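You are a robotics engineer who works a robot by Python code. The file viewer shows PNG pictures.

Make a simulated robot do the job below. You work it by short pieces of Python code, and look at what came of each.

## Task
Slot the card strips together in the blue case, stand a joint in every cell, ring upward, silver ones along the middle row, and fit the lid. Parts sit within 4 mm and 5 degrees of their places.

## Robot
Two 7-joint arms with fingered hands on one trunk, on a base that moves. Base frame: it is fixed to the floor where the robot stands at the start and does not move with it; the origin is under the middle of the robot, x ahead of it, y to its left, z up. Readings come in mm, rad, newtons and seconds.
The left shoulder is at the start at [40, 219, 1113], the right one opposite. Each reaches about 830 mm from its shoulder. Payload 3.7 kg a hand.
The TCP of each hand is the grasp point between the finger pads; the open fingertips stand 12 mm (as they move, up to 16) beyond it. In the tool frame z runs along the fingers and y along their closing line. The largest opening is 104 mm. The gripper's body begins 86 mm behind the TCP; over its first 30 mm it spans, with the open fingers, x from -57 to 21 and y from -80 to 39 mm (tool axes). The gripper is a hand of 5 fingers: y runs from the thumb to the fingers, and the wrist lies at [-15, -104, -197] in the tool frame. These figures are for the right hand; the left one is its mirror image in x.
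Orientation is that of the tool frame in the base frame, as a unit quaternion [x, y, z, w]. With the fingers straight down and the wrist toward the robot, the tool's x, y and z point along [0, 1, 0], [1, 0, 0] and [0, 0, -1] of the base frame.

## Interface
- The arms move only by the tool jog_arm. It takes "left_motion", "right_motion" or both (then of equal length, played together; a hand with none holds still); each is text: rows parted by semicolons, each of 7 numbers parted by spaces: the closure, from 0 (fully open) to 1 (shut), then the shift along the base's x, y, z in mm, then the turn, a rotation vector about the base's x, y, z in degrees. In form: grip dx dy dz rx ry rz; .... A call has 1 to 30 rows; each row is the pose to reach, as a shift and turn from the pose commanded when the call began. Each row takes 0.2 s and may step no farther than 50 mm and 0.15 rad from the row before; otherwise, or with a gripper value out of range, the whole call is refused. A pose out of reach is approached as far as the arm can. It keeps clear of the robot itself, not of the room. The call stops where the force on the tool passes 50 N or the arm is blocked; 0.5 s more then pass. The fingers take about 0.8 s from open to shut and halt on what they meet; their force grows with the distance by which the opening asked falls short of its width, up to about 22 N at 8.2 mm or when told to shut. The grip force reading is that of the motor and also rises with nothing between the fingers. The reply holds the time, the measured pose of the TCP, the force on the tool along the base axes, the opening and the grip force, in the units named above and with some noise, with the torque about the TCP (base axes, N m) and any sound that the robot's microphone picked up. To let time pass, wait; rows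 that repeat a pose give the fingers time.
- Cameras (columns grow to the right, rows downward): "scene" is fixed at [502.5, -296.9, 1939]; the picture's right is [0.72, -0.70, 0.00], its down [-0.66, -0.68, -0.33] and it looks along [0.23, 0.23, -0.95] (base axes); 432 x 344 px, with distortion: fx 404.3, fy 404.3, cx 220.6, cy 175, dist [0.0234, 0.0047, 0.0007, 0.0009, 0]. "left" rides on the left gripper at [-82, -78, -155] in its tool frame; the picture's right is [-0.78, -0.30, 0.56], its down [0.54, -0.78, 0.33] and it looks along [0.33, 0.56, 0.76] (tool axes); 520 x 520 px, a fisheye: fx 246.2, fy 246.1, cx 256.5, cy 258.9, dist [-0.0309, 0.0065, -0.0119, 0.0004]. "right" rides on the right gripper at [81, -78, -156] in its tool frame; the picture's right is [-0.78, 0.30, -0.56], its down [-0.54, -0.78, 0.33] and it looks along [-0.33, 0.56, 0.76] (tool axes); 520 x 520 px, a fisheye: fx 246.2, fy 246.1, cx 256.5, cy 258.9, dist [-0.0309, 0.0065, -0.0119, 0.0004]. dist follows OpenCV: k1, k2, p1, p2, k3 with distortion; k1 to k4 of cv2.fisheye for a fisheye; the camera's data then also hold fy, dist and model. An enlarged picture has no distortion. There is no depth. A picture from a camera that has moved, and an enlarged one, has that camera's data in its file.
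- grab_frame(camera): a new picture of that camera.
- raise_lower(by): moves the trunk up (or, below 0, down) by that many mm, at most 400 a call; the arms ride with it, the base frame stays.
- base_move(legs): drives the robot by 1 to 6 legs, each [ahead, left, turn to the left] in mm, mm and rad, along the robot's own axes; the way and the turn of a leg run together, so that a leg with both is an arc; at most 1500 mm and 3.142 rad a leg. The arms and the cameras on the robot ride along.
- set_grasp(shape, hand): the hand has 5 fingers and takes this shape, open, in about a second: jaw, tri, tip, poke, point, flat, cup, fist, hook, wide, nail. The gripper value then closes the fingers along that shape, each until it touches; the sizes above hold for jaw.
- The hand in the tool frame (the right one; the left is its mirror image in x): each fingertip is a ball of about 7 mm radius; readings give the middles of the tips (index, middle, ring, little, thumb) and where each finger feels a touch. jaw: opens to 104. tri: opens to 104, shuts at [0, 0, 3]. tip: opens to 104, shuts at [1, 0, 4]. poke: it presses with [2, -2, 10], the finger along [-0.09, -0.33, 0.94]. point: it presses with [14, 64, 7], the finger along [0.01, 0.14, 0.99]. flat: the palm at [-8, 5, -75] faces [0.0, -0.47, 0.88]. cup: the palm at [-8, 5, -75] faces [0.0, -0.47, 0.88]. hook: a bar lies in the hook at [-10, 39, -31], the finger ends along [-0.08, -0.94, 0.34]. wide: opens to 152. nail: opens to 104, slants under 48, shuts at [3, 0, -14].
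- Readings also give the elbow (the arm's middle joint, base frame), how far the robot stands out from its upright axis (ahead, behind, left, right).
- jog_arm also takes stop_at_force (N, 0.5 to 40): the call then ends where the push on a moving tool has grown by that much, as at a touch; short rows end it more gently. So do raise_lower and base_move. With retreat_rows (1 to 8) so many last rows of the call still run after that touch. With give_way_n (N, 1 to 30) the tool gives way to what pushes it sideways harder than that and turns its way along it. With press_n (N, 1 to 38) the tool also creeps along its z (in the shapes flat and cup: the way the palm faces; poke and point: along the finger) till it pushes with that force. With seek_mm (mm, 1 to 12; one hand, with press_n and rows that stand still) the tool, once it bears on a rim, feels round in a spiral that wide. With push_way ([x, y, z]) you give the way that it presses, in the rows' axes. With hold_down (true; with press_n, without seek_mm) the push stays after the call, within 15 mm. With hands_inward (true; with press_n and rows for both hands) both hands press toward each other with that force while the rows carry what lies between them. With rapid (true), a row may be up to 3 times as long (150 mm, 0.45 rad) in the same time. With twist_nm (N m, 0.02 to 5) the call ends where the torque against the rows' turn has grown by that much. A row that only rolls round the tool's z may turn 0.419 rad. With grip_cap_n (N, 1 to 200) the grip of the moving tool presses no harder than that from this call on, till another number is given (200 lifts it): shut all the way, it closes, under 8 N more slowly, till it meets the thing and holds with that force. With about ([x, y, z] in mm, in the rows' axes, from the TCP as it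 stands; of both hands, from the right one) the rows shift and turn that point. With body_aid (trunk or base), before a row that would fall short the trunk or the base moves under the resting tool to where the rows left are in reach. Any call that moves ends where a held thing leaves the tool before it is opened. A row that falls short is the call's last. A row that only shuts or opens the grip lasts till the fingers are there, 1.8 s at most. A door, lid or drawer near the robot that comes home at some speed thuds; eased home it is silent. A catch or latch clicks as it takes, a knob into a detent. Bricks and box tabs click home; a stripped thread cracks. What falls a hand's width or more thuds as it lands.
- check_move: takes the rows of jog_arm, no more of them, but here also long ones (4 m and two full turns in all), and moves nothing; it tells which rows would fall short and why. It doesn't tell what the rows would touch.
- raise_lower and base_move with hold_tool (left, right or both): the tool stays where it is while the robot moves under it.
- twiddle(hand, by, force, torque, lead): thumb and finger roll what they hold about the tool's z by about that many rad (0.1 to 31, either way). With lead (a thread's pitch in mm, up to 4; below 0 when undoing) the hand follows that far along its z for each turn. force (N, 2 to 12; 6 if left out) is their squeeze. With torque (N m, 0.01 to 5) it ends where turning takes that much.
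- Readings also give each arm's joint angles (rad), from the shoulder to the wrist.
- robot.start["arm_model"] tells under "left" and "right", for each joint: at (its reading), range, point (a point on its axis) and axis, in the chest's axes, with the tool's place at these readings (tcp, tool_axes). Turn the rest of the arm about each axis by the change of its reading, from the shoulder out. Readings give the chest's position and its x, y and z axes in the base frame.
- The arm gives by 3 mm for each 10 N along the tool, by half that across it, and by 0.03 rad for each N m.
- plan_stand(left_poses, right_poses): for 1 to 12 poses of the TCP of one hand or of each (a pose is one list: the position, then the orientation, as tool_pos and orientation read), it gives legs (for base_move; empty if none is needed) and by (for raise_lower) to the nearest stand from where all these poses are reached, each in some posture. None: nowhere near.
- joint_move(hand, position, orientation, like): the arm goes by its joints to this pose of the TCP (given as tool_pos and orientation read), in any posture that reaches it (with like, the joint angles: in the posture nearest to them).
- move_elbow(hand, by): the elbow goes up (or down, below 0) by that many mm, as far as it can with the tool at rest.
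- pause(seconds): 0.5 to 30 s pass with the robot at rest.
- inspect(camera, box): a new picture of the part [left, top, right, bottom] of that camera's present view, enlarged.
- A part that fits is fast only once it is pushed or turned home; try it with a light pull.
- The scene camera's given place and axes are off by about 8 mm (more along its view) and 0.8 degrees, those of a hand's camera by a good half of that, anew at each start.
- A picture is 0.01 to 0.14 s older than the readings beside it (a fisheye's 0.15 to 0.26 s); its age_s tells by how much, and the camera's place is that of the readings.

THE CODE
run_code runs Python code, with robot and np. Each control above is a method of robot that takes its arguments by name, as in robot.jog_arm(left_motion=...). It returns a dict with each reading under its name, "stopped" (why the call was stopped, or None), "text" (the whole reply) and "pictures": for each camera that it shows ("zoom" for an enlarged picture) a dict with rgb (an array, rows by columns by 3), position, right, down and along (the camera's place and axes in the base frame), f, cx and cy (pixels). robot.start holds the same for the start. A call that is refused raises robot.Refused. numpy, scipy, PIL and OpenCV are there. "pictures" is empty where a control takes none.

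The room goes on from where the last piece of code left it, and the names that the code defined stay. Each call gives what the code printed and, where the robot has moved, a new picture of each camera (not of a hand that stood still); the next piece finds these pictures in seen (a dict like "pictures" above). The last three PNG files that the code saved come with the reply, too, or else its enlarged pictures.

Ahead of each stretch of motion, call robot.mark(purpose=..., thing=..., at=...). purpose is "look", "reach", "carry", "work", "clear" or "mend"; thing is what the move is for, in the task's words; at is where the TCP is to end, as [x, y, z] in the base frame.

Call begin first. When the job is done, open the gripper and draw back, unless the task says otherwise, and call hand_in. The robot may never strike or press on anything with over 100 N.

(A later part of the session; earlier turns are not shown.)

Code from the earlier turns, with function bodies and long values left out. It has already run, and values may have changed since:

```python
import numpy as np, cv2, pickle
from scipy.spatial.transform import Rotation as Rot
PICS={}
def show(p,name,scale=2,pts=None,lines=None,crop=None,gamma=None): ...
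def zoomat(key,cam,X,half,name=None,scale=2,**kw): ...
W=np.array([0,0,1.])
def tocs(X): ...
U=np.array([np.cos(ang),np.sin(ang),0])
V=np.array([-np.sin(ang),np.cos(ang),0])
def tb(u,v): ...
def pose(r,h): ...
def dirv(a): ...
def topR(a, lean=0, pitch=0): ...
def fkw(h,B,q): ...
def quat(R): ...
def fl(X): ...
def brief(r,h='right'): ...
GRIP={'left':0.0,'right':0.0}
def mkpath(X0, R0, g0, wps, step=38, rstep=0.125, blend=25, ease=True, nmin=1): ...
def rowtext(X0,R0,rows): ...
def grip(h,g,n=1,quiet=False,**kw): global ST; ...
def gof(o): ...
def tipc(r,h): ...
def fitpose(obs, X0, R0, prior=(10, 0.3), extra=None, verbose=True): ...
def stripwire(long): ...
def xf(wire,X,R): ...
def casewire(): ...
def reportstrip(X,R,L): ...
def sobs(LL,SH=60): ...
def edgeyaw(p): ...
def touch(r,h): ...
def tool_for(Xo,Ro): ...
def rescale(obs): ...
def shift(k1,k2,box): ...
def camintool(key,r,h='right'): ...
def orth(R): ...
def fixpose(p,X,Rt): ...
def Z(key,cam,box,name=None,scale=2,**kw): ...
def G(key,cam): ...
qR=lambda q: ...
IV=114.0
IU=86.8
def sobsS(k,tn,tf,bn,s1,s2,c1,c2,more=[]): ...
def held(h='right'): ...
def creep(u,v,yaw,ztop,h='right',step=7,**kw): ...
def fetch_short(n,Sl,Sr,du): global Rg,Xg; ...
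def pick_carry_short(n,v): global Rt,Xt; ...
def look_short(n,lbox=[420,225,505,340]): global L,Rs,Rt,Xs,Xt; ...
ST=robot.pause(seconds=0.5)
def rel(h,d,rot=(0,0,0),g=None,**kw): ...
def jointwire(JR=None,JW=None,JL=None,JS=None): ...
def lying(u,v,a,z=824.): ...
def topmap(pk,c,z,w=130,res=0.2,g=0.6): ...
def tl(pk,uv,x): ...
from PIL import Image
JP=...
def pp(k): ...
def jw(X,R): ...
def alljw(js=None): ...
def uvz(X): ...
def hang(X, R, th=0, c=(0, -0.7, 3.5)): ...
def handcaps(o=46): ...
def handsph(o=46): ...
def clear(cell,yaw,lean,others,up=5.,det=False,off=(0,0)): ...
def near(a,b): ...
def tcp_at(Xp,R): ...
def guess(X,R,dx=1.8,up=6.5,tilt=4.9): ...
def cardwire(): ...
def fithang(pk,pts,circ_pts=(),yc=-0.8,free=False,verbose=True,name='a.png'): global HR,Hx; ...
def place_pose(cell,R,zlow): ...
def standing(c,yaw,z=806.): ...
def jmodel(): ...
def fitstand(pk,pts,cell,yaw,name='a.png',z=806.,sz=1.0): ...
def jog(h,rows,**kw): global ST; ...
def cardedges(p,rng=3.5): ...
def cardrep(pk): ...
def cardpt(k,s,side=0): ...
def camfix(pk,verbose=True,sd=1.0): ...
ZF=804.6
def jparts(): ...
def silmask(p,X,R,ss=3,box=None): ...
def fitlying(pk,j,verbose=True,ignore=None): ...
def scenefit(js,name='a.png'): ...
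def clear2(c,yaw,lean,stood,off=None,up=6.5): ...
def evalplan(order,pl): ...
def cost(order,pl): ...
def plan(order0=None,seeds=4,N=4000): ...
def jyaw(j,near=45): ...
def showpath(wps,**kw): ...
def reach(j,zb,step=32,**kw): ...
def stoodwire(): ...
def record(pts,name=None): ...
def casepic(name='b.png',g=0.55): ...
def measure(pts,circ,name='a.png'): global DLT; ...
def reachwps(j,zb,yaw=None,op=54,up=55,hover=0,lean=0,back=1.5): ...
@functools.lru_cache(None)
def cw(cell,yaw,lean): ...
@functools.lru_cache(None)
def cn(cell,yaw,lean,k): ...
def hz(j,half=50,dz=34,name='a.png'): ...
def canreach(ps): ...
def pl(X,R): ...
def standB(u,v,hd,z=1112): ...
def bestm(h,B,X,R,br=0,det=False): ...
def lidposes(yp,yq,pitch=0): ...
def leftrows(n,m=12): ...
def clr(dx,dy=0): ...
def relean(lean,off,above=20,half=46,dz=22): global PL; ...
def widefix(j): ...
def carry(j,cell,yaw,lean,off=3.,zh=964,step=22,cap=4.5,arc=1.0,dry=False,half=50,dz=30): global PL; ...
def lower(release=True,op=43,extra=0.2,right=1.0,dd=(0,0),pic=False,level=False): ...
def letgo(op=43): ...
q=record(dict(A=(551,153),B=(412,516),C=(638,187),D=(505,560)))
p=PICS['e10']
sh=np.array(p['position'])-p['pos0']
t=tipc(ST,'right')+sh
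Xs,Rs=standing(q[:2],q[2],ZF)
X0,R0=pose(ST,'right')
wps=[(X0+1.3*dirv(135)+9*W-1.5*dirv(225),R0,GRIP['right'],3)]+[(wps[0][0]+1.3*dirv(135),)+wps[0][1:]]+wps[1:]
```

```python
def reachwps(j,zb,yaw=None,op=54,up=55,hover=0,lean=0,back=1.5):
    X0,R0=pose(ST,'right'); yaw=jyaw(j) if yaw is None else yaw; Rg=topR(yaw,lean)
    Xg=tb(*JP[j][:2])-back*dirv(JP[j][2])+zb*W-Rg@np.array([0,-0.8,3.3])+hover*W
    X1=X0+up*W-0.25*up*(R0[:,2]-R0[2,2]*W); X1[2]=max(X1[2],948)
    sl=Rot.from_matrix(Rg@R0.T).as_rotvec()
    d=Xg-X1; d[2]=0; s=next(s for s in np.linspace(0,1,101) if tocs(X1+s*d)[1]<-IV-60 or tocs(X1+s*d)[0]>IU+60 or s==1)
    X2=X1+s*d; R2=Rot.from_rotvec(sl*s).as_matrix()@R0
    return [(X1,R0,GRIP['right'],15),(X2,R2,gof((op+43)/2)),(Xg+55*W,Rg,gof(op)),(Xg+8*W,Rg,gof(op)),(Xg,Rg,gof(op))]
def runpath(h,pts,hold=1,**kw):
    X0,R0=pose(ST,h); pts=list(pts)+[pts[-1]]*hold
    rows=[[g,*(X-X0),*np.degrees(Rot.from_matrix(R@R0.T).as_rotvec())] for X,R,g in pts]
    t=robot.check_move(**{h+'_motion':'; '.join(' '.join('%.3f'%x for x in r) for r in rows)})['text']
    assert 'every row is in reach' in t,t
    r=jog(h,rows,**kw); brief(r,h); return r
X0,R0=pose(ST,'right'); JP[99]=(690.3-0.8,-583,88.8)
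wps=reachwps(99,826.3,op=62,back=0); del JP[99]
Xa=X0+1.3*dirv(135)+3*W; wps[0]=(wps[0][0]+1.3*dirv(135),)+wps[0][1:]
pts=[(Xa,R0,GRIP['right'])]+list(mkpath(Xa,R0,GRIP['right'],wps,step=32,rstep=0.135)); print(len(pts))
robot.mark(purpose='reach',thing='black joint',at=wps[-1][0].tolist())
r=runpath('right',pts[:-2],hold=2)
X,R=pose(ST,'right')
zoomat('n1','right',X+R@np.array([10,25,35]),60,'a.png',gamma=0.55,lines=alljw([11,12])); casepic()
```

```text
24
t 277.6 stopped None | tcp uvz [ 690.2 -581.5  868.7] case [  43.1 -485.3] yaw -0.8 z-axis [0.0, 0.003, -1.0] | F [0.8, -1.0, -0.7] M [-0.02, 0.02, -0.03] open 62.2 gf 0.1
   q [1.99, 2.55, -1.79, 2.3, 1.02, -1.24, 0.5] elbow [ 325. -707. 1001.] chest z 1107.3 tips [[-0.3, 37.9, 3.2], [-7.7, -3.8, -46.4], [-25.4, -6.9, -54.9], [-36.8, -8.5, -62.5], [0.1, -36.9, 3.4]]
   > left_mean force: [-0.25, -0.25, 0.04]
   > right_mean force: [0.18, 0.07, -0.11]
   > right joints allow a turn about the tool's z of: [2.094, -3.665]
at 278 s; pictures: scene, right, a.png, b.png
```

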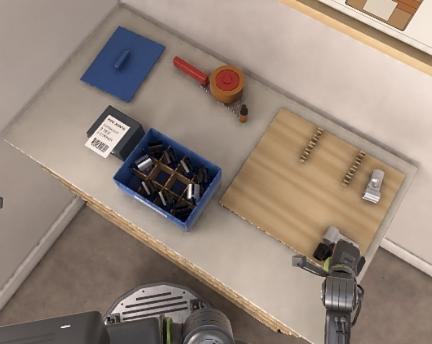

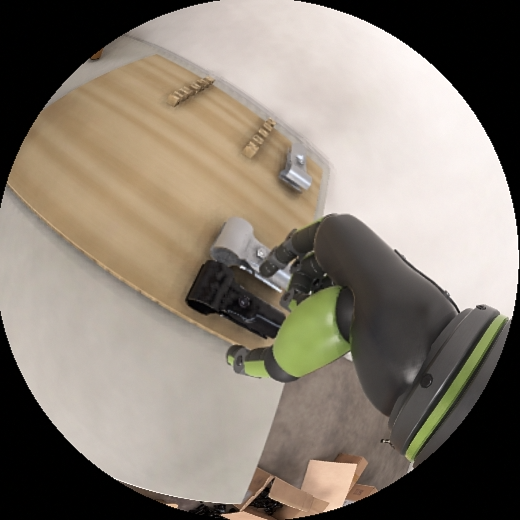

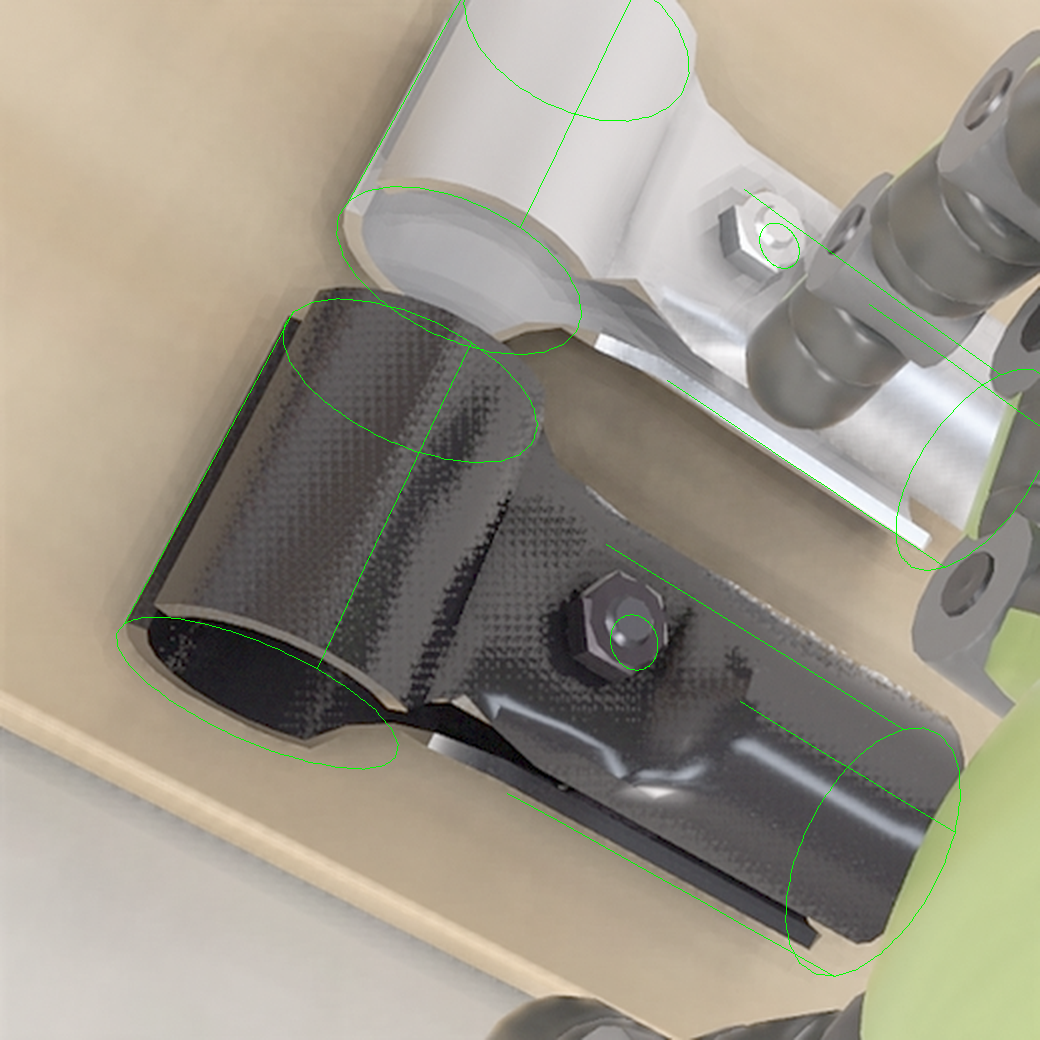

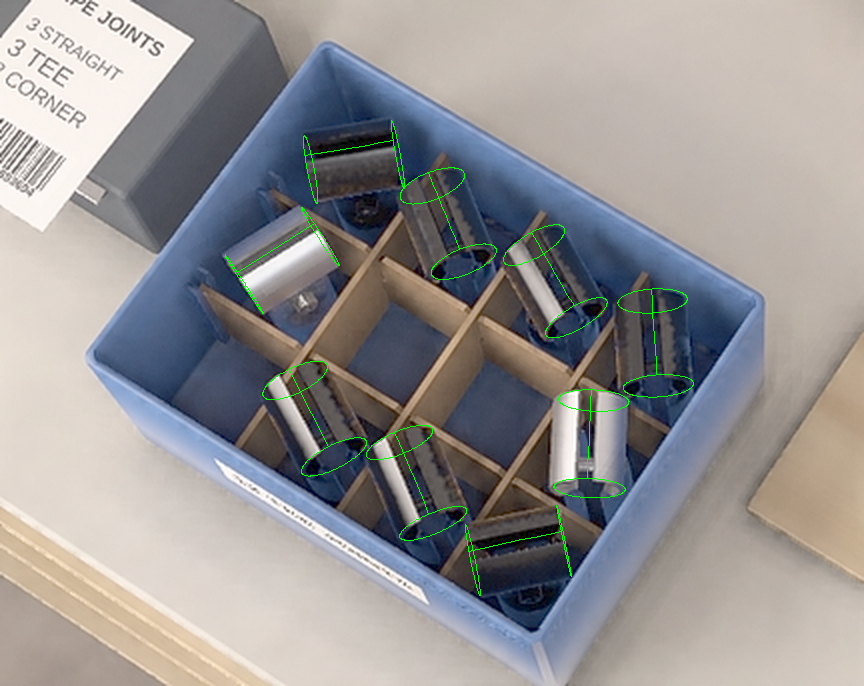

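```python
X0,R0=pose(ST,'right'); g=GRIP['right']
d=lambda u,v,z:X0+u*U+v*V+z*W
robot.mark(purpose='work',thing='silver joint',at=d(21.4,-1.5,-39).tolist())
r=runpath('right',[(d(2,-1,-10),R0,g),(d(2.6,-1.5,-27),R0,g),(d(3,-1.5,-37.5),R0,g),(d(7,-1.5,-39),R0,g),(d(13,-1.5,-39),R0,g),(d(18.5,-1.5,-39),R0,g),(d(21.4,-1.5,-39),R0,g)],hold=1)
X,R=pose(ST,'right')
zoomat('n2','right',X+R@np.array([20,25,5]),60,'a.png',gamma=0.55,lines=alljw([11,12]))
```

```text
t 279.5 stopped None | tcp uvz [ 711.4 -583.2  828.9] case [  64.3 -487. ] yaw -0.8 z-axis [0.0, 0.003, -1.0] | F [-0.5, -0.6, 0.1] M [-0.01, -0.03, 0.0] open 61.7 gf 0.2
   q [1.76, 2.44, -1.91, 2.2, 0.94, -0.95, 0.68] elbow [ 346. -726. 1059.] chest z 1107.1 tips [[0.0, 37.3, 3.6], [-7.7, -3.8, -46.4], [-25.4, -6.9, -54.9], [-36.8, -8.5, -62.5], [0.1, -36.9, 3.4]]
   > right_touch: [[0.3, 46.8, -1.8], -, -, -, -]
   > right joints allow a turn about the tool's z of: [2.094, -3.665]
at 280 s; pictures: scene, right, a.png
```

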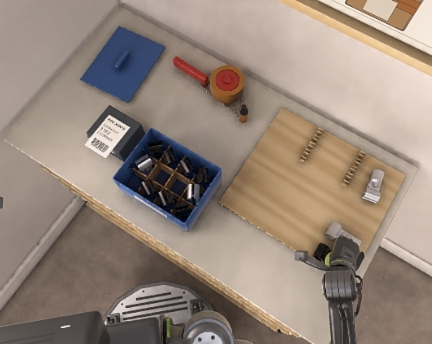

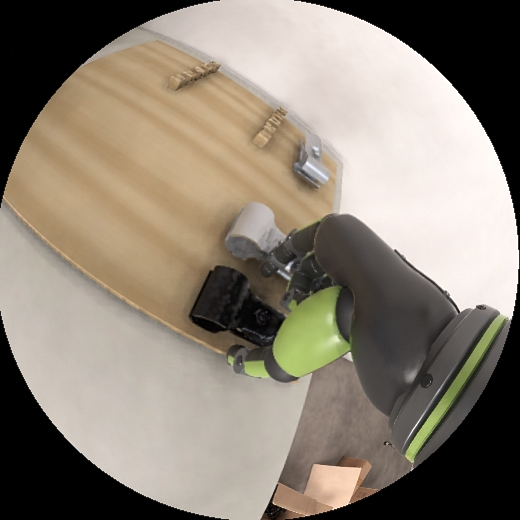

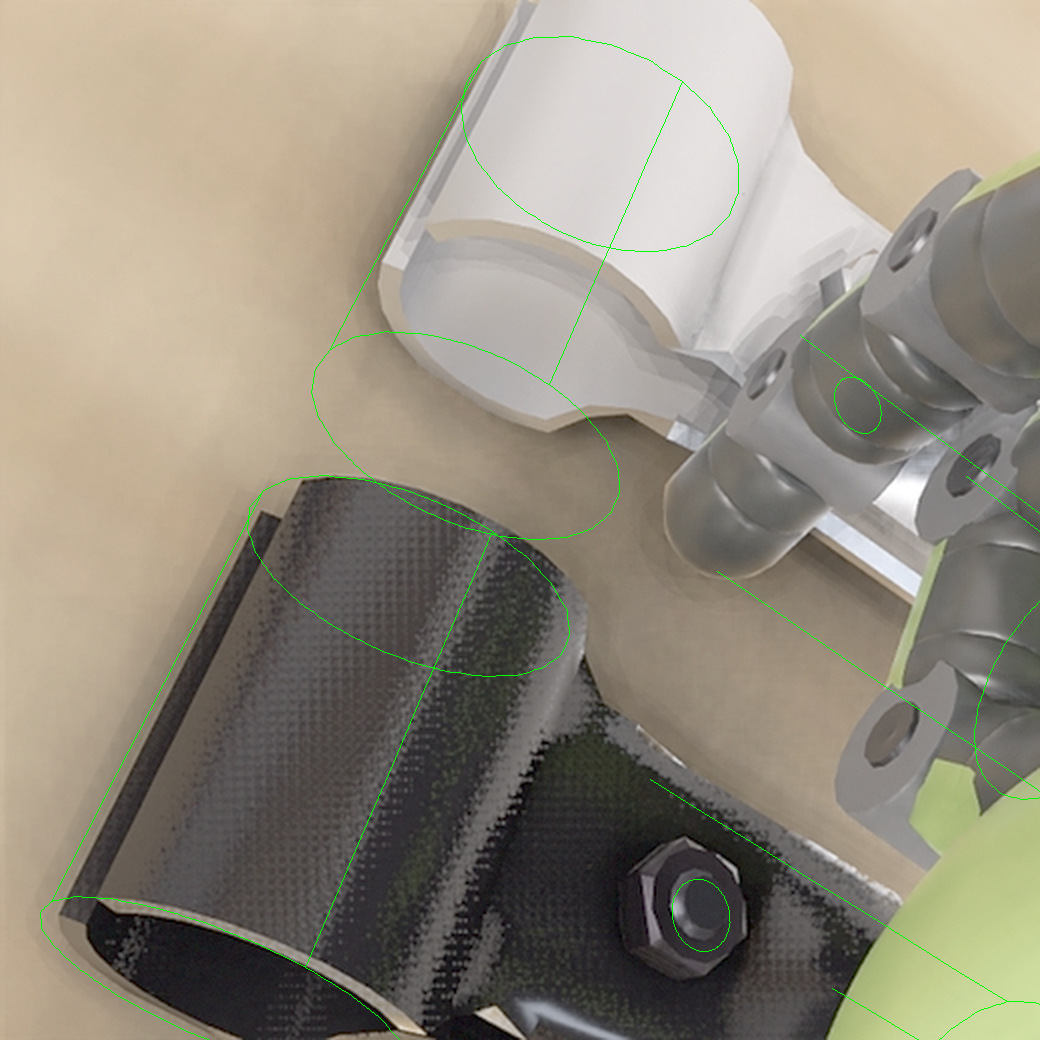

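```python
X0,R0=pose(ST,'right'); g=gof(48); JP[12]=(703.6,-555.3,88.8); JP[11]=(774,-555.5,88)
d=lambda u,v,z:X0+u*U+v*V+z*W
robot.mark(purpose='reach',thing='black joint',at=d(-6.9,30.9,3).tolist())
r=runpath('right',[(d(-4,1,1),R0,gof(52)),(d(-6.7,7,2.5),R0,g),(d(-6.9,18,3),R0,g),(d(-6.9,27.5,3),R0,g),(d(-6.9,30.9,3),R0,g)],hold=1)
X,R=pose(ST,'right')
zoomat('g12','right',X,55,'a.png',gamma=0.5,lines=alljw([12]))
```

```text
t 281.0 stopped None | tcp uvz [ 704.3 -551.2  832. ] case [  57.1 -454.9] yaw -0.8 z-axis [0.0, 0.003, -1.0] | F [0.5, -0.5, -0.2] M [-0.03, -0.05, -0.03] open 48.2 gf 0.0
   q [1.78, 2.41, -1.93, 2.29, 0.86, -1.01, 0.8] elbow [ 356. -726. 1055.] chest z 1107.1 tips [[0.6, 31.4, 4.5], [-9.1, -3.9, -46.8], [-25.4, -6.9, -54.9], [-36.8, -8.5, -62.5], [-0.6, -31.8, 2.1]]
   > right joints allow a turn about the tool's z of: [2.094, -3.665]
at 281 s; pictures: scene, right, a.png
```

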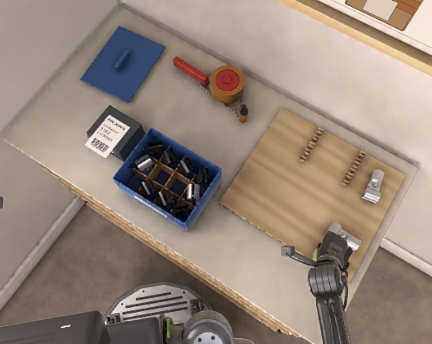

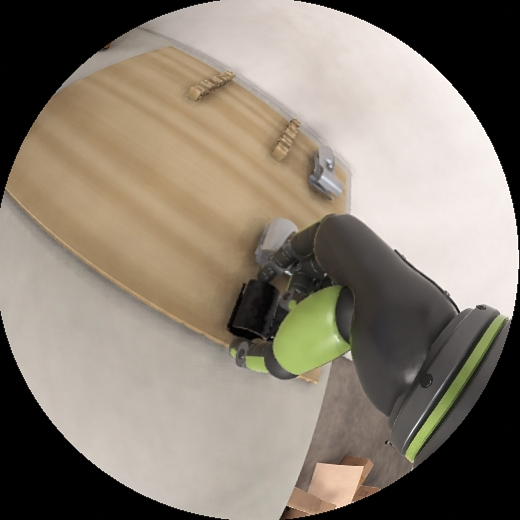

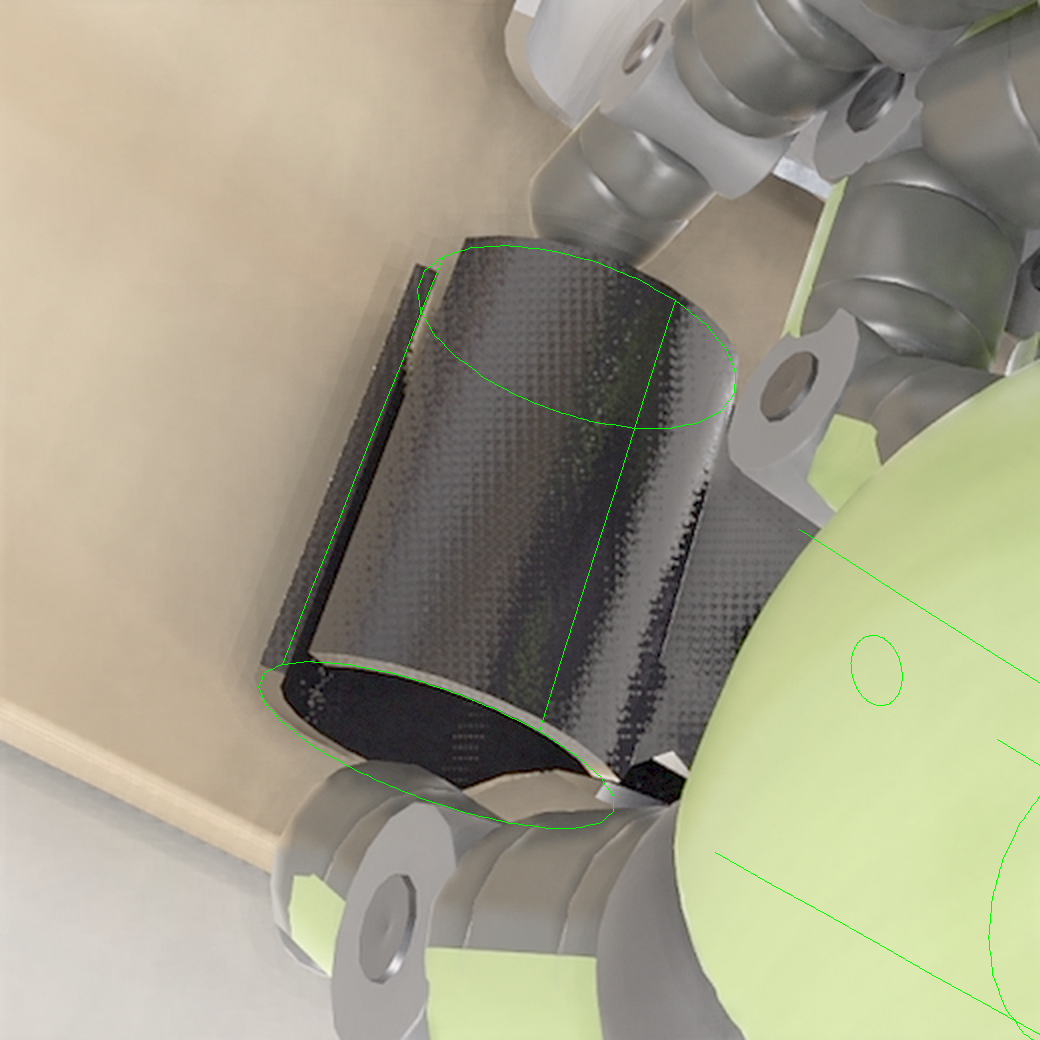

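```python
r=carry(12,'N1',45,-21,off=-5.5,zh=968,half=46,dz=22,arc=0.7)
```

```text
CHECK 28 every row is in reach
{'step': 29, 'rstep': 0.135}
closed: open 36.4 gf 4.3 [[-0.2, 19.2, 4.1], None, None, None, [0.3, -20.4, 2.8]] [-0.1, 23.5, 4.6] [0.1, -27.4, 3.0]
t 289.1 stopped None | tcp uvz [598.1 -18.1 972.9] case [-49.1  78.2] yaw 44.6 z-axis [-0.252, 0.254, -0.934] | F [-1.0, 0.2, -2.3] M [0.0, -0.01, 0.03] open 33.7 gf 4.6
   q [1.52, 0.82, -1.33, 2.1, 1.12, -1.24, 1.39] elbow [ 686. -422. 1093.] chest z 1101.9 tips [[-0.1, 23.5, 4.6], [-8.1, -3.5, -56.0], [-24.7, -5.5, -63.3], [-37.6, -6.5, -68.3], [0.5, -26.1, 2.9]]
   > left_mean force: [0.09, -0.07, 0.09]
   > right_mean force: [0.06, 0.1, -1.5]
   > right_touch: [[0.1, 20.4, 3.9], -, -, -, [-0.2, -19.4, 2.8]]
   > right joints allow a turn about the tool's z of: [2.618, -3.84]
   err [ 1.1 -0.1  1.9] [-0.06, -0.02, -0.38] rows 30
hw12 cam shift uvz [-2.1  2.  -0.5] {'LF': 9, 'LN': 24, 'SL': 11, 'SM': 41, 'SR': 12}
at 289 s; pictures: scene, right, a.png
```

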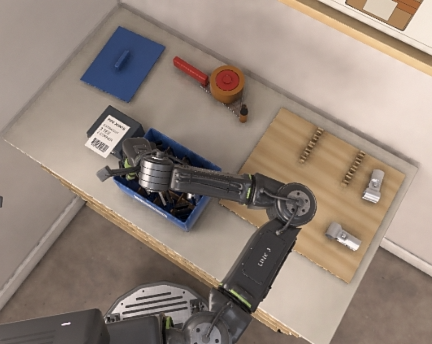

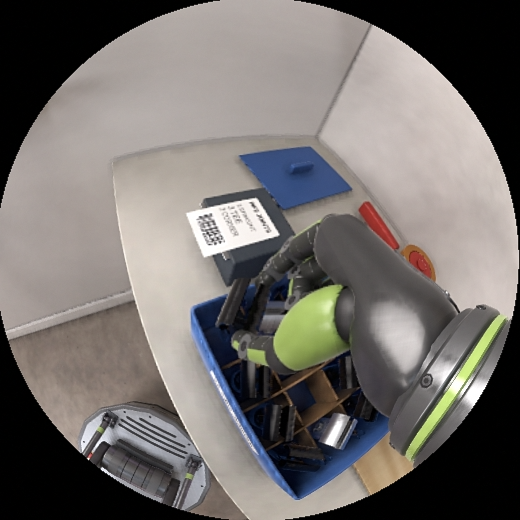

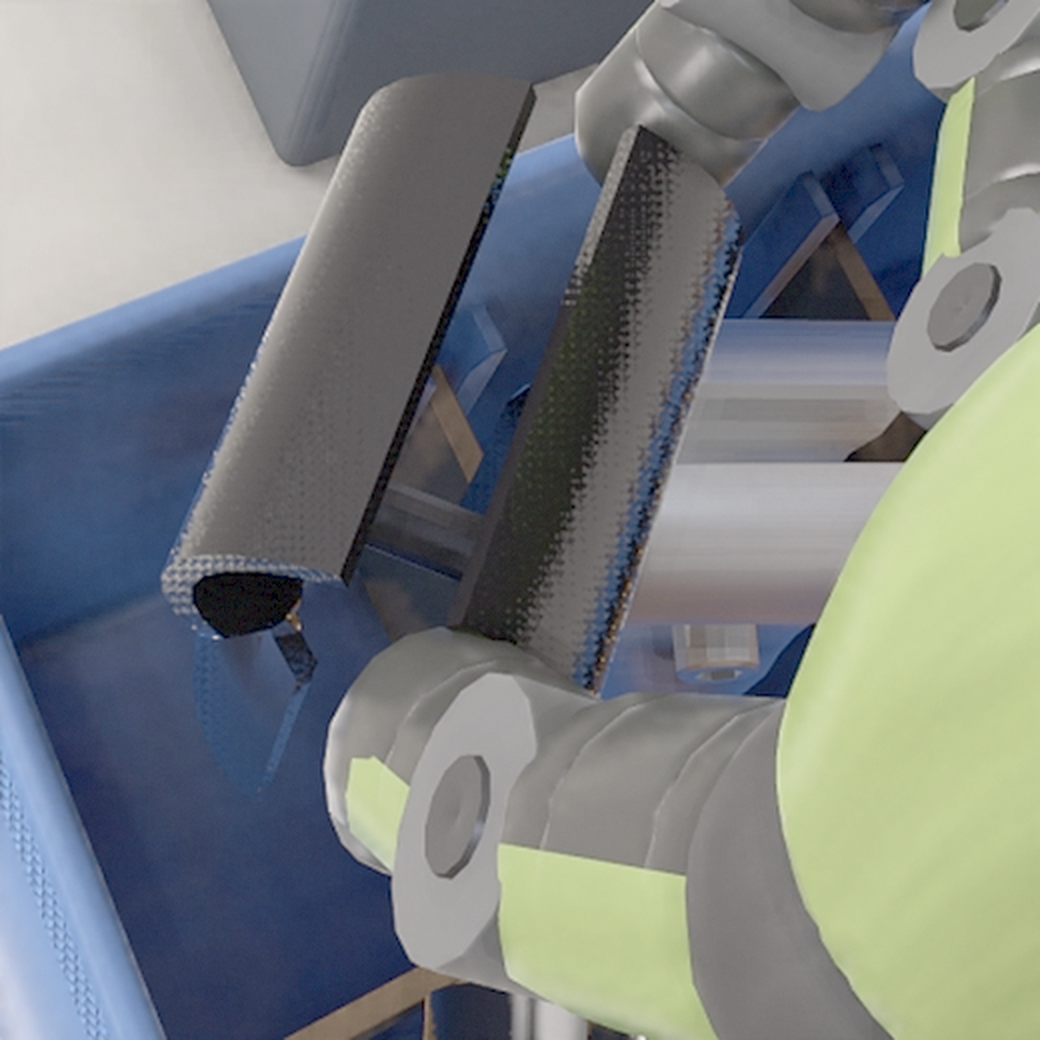

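```python
measure(dict(A=(527,80),B=(340,578),C=(641,125),D=(462,622),E=(255,797)),[(193,680),(203,742)],name=None)
print([(dx,clr(dx)) for dx in (-6,-4,-2,0,2)])
show(PICS['h12'],'a.png',scale=3,lines=jw(*held()),gamma=0.6)
a=np.array(Image.open('a.png').convert('RGB')).astype(float)[750:1350,150:750]; a=np.clip((a-np.percentile(a,2))*2.6,0,255); Image.fromarray(a.astype(np.uint8)).save('a.png')
```

```text
ring centre tool [ 2.9 -0.4 13.2] pinch in joint frame [-0.4  8.   6.5] model [ 4.3  4.6 77.  15.1] rms 1.07
foot-pinch (xh,y,z) [  2.3   0.8 -85.2] tilt top->xh 2.8, ->y -0.3 foot case [-51.7  80.8 884.7] ring case [-54.6  83.2 961.6]
move uvz [ -1.7   0.1 -78.9] final pinch [-54.4  80.6 890.6] clear wall/neighbour [0.6 5. ]
[(-6, [4.8, -0.2]), (-4, [3.4, 1.5]), (-2, [2.0, 3.3]), (0, [0.6, 5.0]), (2, [-0.8, 6.7])]
at 289 s; pictures: a.png
```

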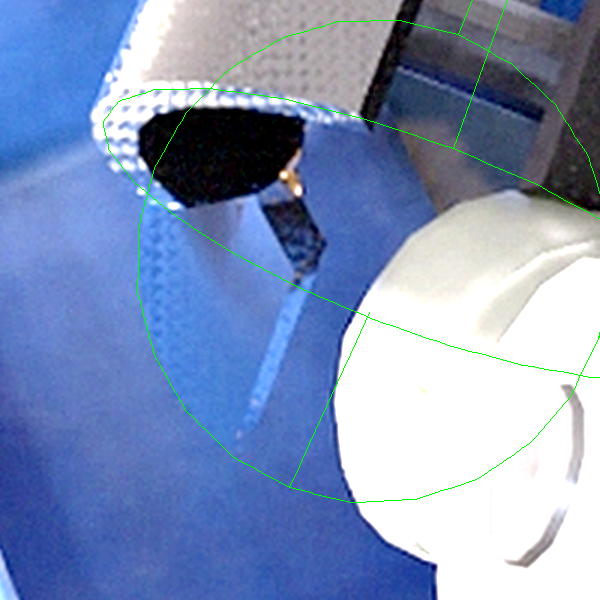

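```python
lower(right=0.85,op=43.5)
scenefit([11,9],'b.png')
```

```text
righting [ 2.7 -2.3 -0.8]
down: F [1.7, -1.0, 1.9] open 33.9 stopped None tcp [-49.4  76.6 892.5] [[-0.1, 19.4, 4.0], None, None, None, [0.7, -19.6, 3.2]]
open 43.0 F [0.4, 0.1, -0.1] None None
ew cam shift uvz [-1.5 -0.2  0.2] {'LF': 0, 'LN': 13, 'SL': 2, 'SM': 21, 'SR': 3}
J 11 [ 774.  -555.5   88. ] -> [ 773.8 -555.8   87.5]
J 9 [ 922.6 -601.6 -170.1] -> [ 922.6 -601.6 -170.1]
at 294 s; pictures: scene, right, a.png, b.png
```

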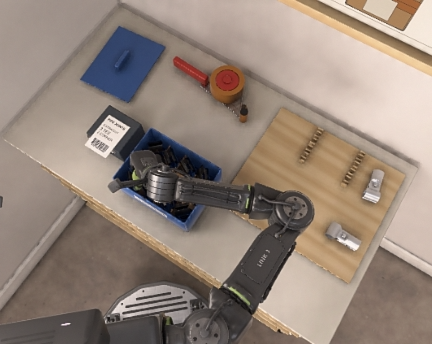

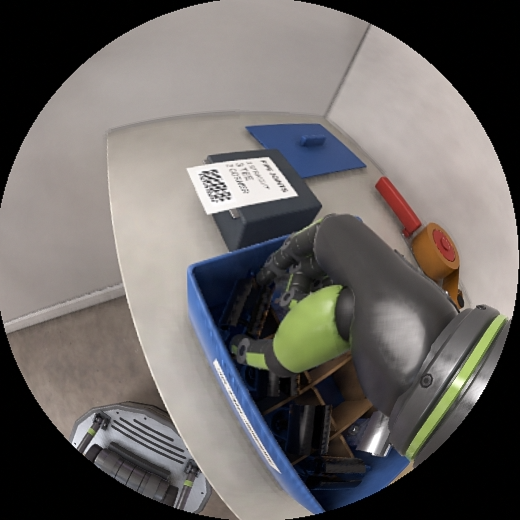

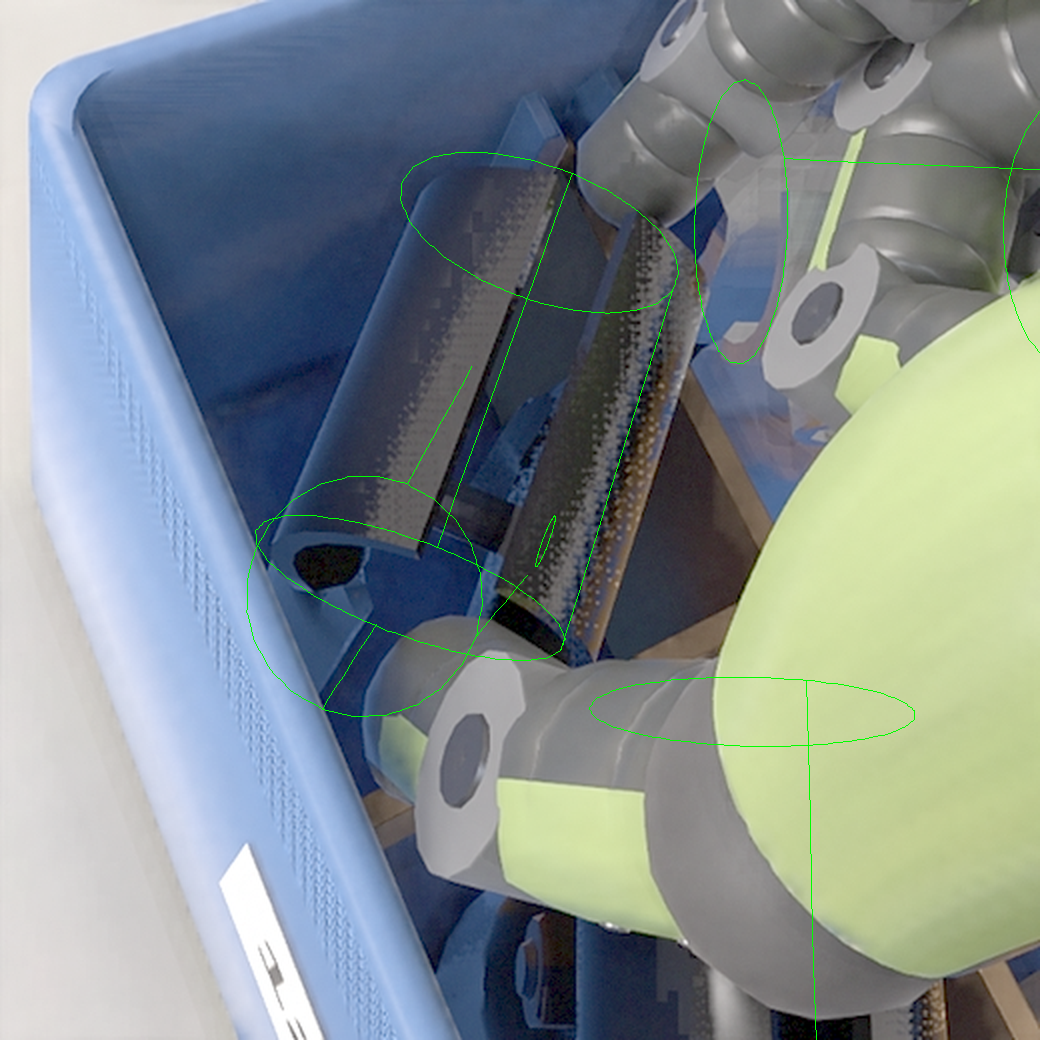

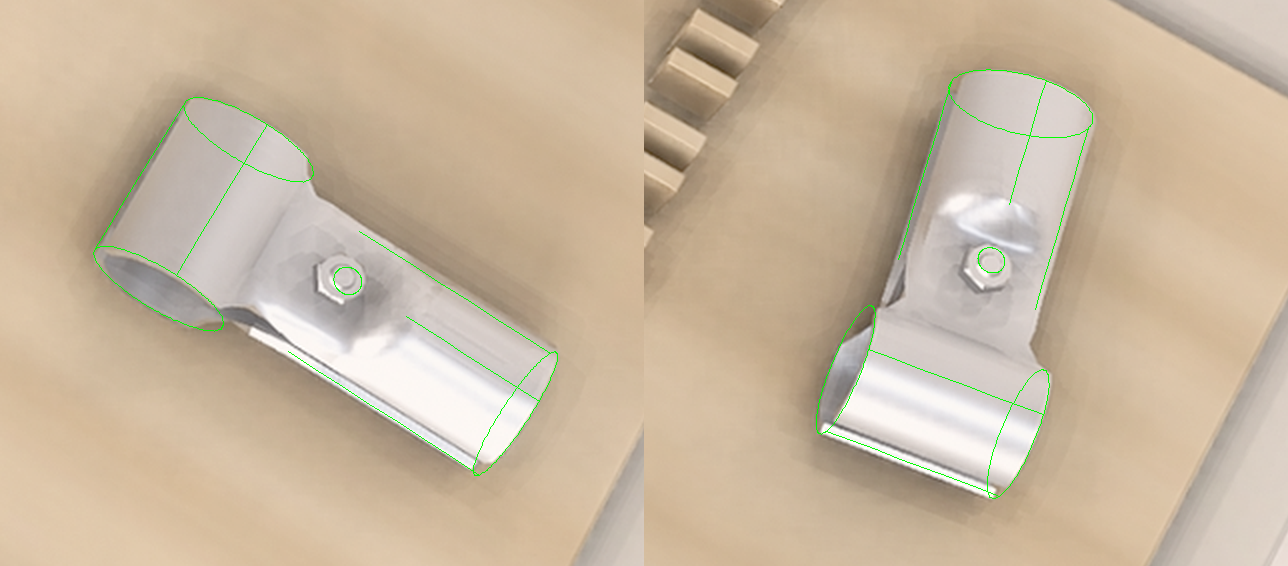

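```python
q=record(dict(A=(560,177),B=(418,549),C=(645,215),D=(505,593)),name='a.png')
print('from grid centre',(q[:2]-[-54.6,81.9]).round(1))
p=PICS['e12']; sh=np.array(p['position'])-p['pos0']; t=tipc(ST,'right')+sh; Xs,Rs=standing(q[:2],q[2],ZF)
print(((t[[0,4]]-Xs)@Rs).round(1))
plan(None,3,1200)
```

```text
N1 stands at [-53.9  79.9  43.6 804.7] off target [ 1.6 -2.9] rms 1.24
from grid centre [ 0.7 -2. ]
[[ 29.2   8.2   3.3]
 [-29.2   9.4   4.9]]
0.04 M2(120,10)12.3 M3(38,0)12.2
0.04 M3(38,0)12.2 M2(38,0)11.3
0.04 M2(38,0)11.3 M3(38,0)12.2
at 294 s; pictures: a.png
```

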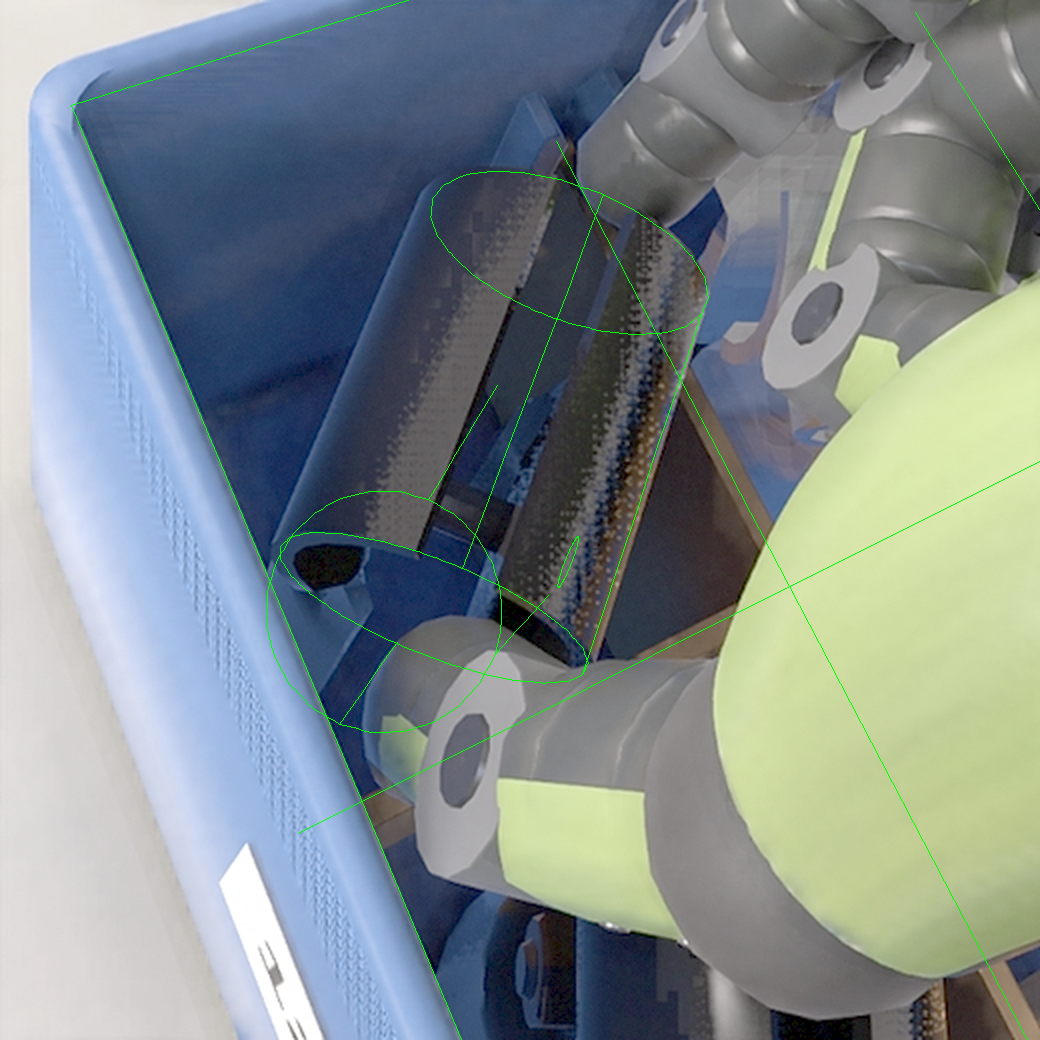

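```python
r=reach(11,819.7,back=-1.5,step=34); casepic()
```

```text
t 299.3 stopped None | tcp uvz [ 773.8 -555.8  821.1] case [ 126.7 -459.5] yaw -2.4 z-axis [0.002, -0.003, -1.0] | F [0.2, -0.7, 2.0] M [0.0, -0.06, -0.02] open 53.1 gf 0.1
   q [1.38, 2.12, -1.77, 2.07, 0.89, -0.78, 1.06] elbow [ 442. -717. 1126.] chest z 1100.0 tips [[0.2, 34.1, 4.8], [-7.3, -4.0, -46.5], [-24.8, -7.0, -55.8], [-36.9, -8.3, -61.6], [-0.2, -34.9, 2.2]]
   > right_touch: [[2.0, 36.6, 11.6], -, -, -, -]
   > right joints allow a turn about the tool's z of: [2.269, -0.349]
   err [-0.5 -1.7 -1.9] [-0.15, -0.18, 0.08] rows 23
at 299 s; pictures: scene, right, a.png, b.png
```

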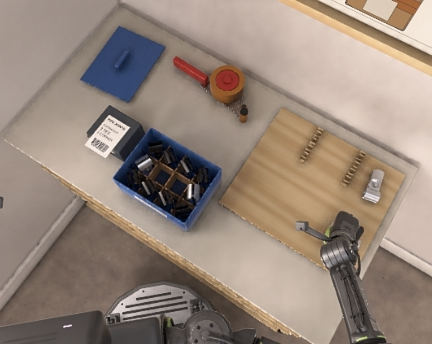

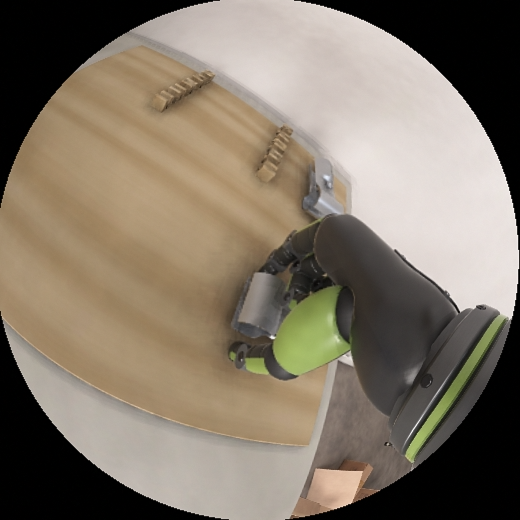

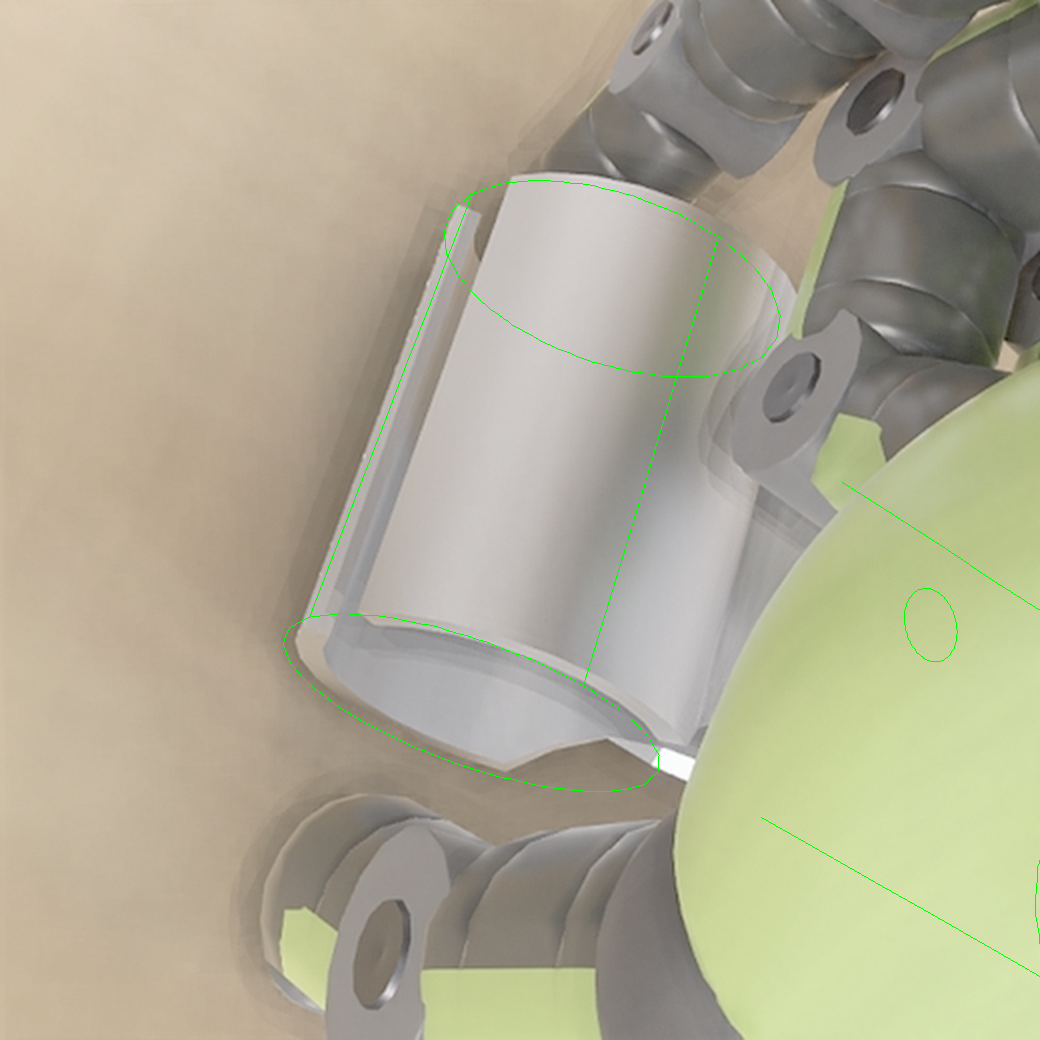

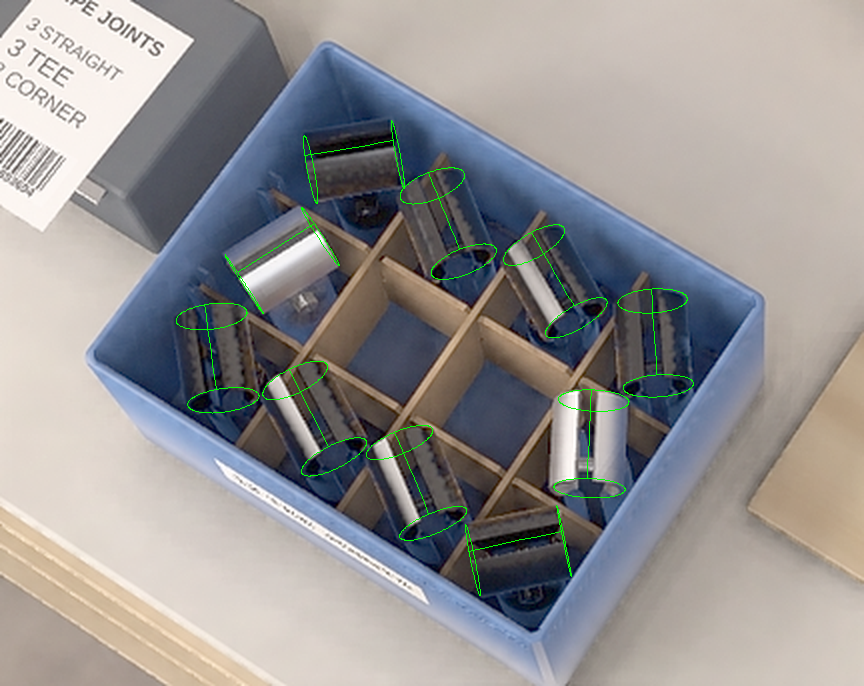

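```python
robot.mark(purpose='reach',thing='silver joint',at=(pose(ST,'right')[0]+3.5*W).tolist())
r=jog('right',[[gof(48),0,0,3.5,0,0,0]]); print(uvz(pose(r,'right')[0]),r.get('right_touch'))
r=carry(11,'M2',40,8,off=3,zh=968,half=50,dz=32,arc=0.8)
```

```text
[ 773.7 -554.8  823.9] None
CHECK 27 every row is in reach
{'step': 28, 'rstep': 0.135}
closed: open 35.9 gf 4.5 [[0.3, 20.0, 4.5], None, None, None, [-0.4, -20.7, 2.7]] [0.4, 25.1, 4.4] [0.4, -25.6, 3.0]
t 308.0 stopped None | tcp uvz [646.4 -64.5 972.8] case [-0.8 31.7] yaw 40.0 z-axis [0.088, -0.111, -0.99] | F [0.0, -0.3, -2.2] M [0.01, -0.01, 0.0] open 35.1 gf 5.2
   q [1.57, 0.69, -1.33, 2.05, 1.01, -1.74, 1.22] elbow [ 685. -380. 1107.] chest z 1104.1 tips [[-0.1, 26.5, 3.8], [-7.4, -2.7, -55.8], [-25.1, -6.0, -62.7], [-36.6, -6.0, -68.7], [-0.6, -24.9, 3.8]]
   > left_mean force: [0.01, 0.31, 0.16]
   > right_mean force: [0.03, -0.15, -1.45]
   > right_touch: [[0.3, 21.1, 3.7], -, -, -, [0.0, -18.8, 3.0]]
   > right joints allow a turn about the tool's z of: [2.269, -3.665]
   err [0.3 1.5 1.5] [-0.28, 0.02, 0.04] rows 30
hw11 cam shift uvz [-0.4 -0.6 -1.1] {'LF': 13, 'LN': 49, 'SL': 39, 'SM': 27, 'SR': 19}
at 308 s; pictures: scene, right, a.png
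```

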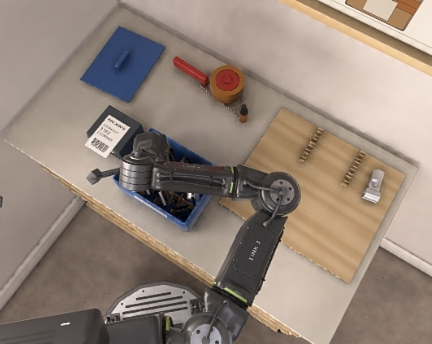

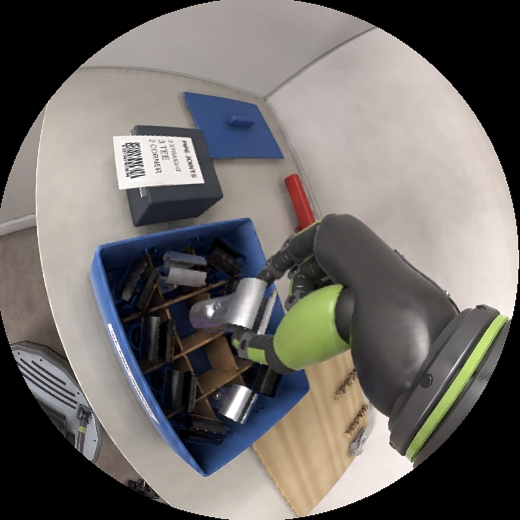

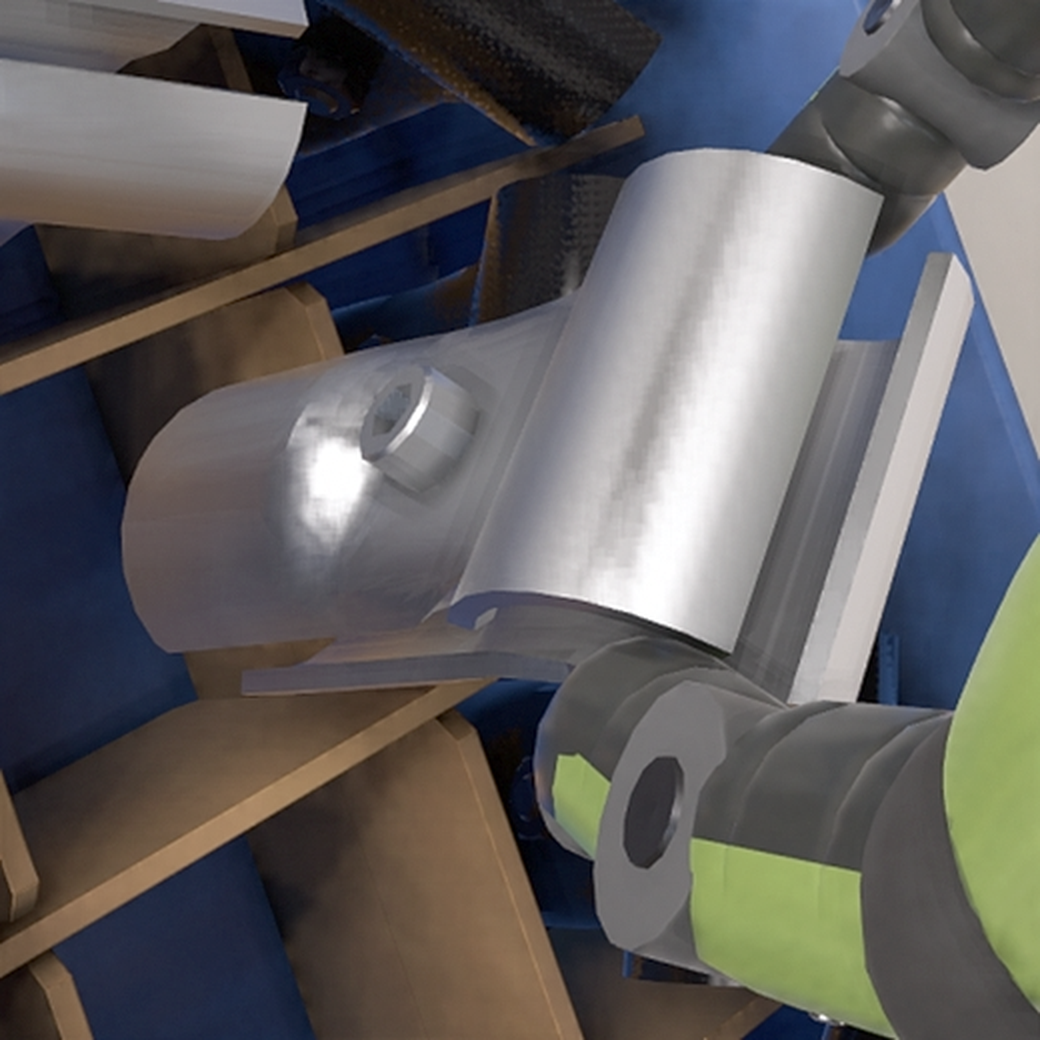

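```python
measure(dict(A=(883,196),B=(733,653),C=(951,253),E=(167,653),F=(243,695),H=(393,406)),[(122,540),(136,470),(182,408)],name=None)
```

```text
ring centre tool [-1.6  1.3 10.6] pinch in joint frame [-2.1  6.9 -2.8] model [ 4.3  4.6 77.  15.1] rms 1.59
foot-pinch (xh,y,z) [ -2.9   1.8 -84. ] tilt top->xh 0.1, ->y 0.2 foot case [  1.7  29.7 885.5] ring case [  2.2  30.2 962.5]
move uvz [ -1.3  -1.8 -79.7] final pinch [ -3.   28.6 888.7] clear wall/neighbour [37.1  8. ]
at 308 s; pictures: none, as the robot has not moved
```

```python
lower(op=45)
```

```text
down: F [-1.1, -0.3, -1.2] open 35.1 stopped None tcp [ -3.3  28.1 892.6] [[0.3, 21.3, 3.9], None, None, None, [0.0, -19.1, 3.2]]
open 44.8 F [0.8, -0.2, -0.1] None None
ew cam shift uvz [ 0.4 -0.  -0.1] {'LF': 0, 'LN': 36, 'SL': 15, 'SM': 13, 'SR': 8}
at 312 s; pictures: scene, right, a.png
```

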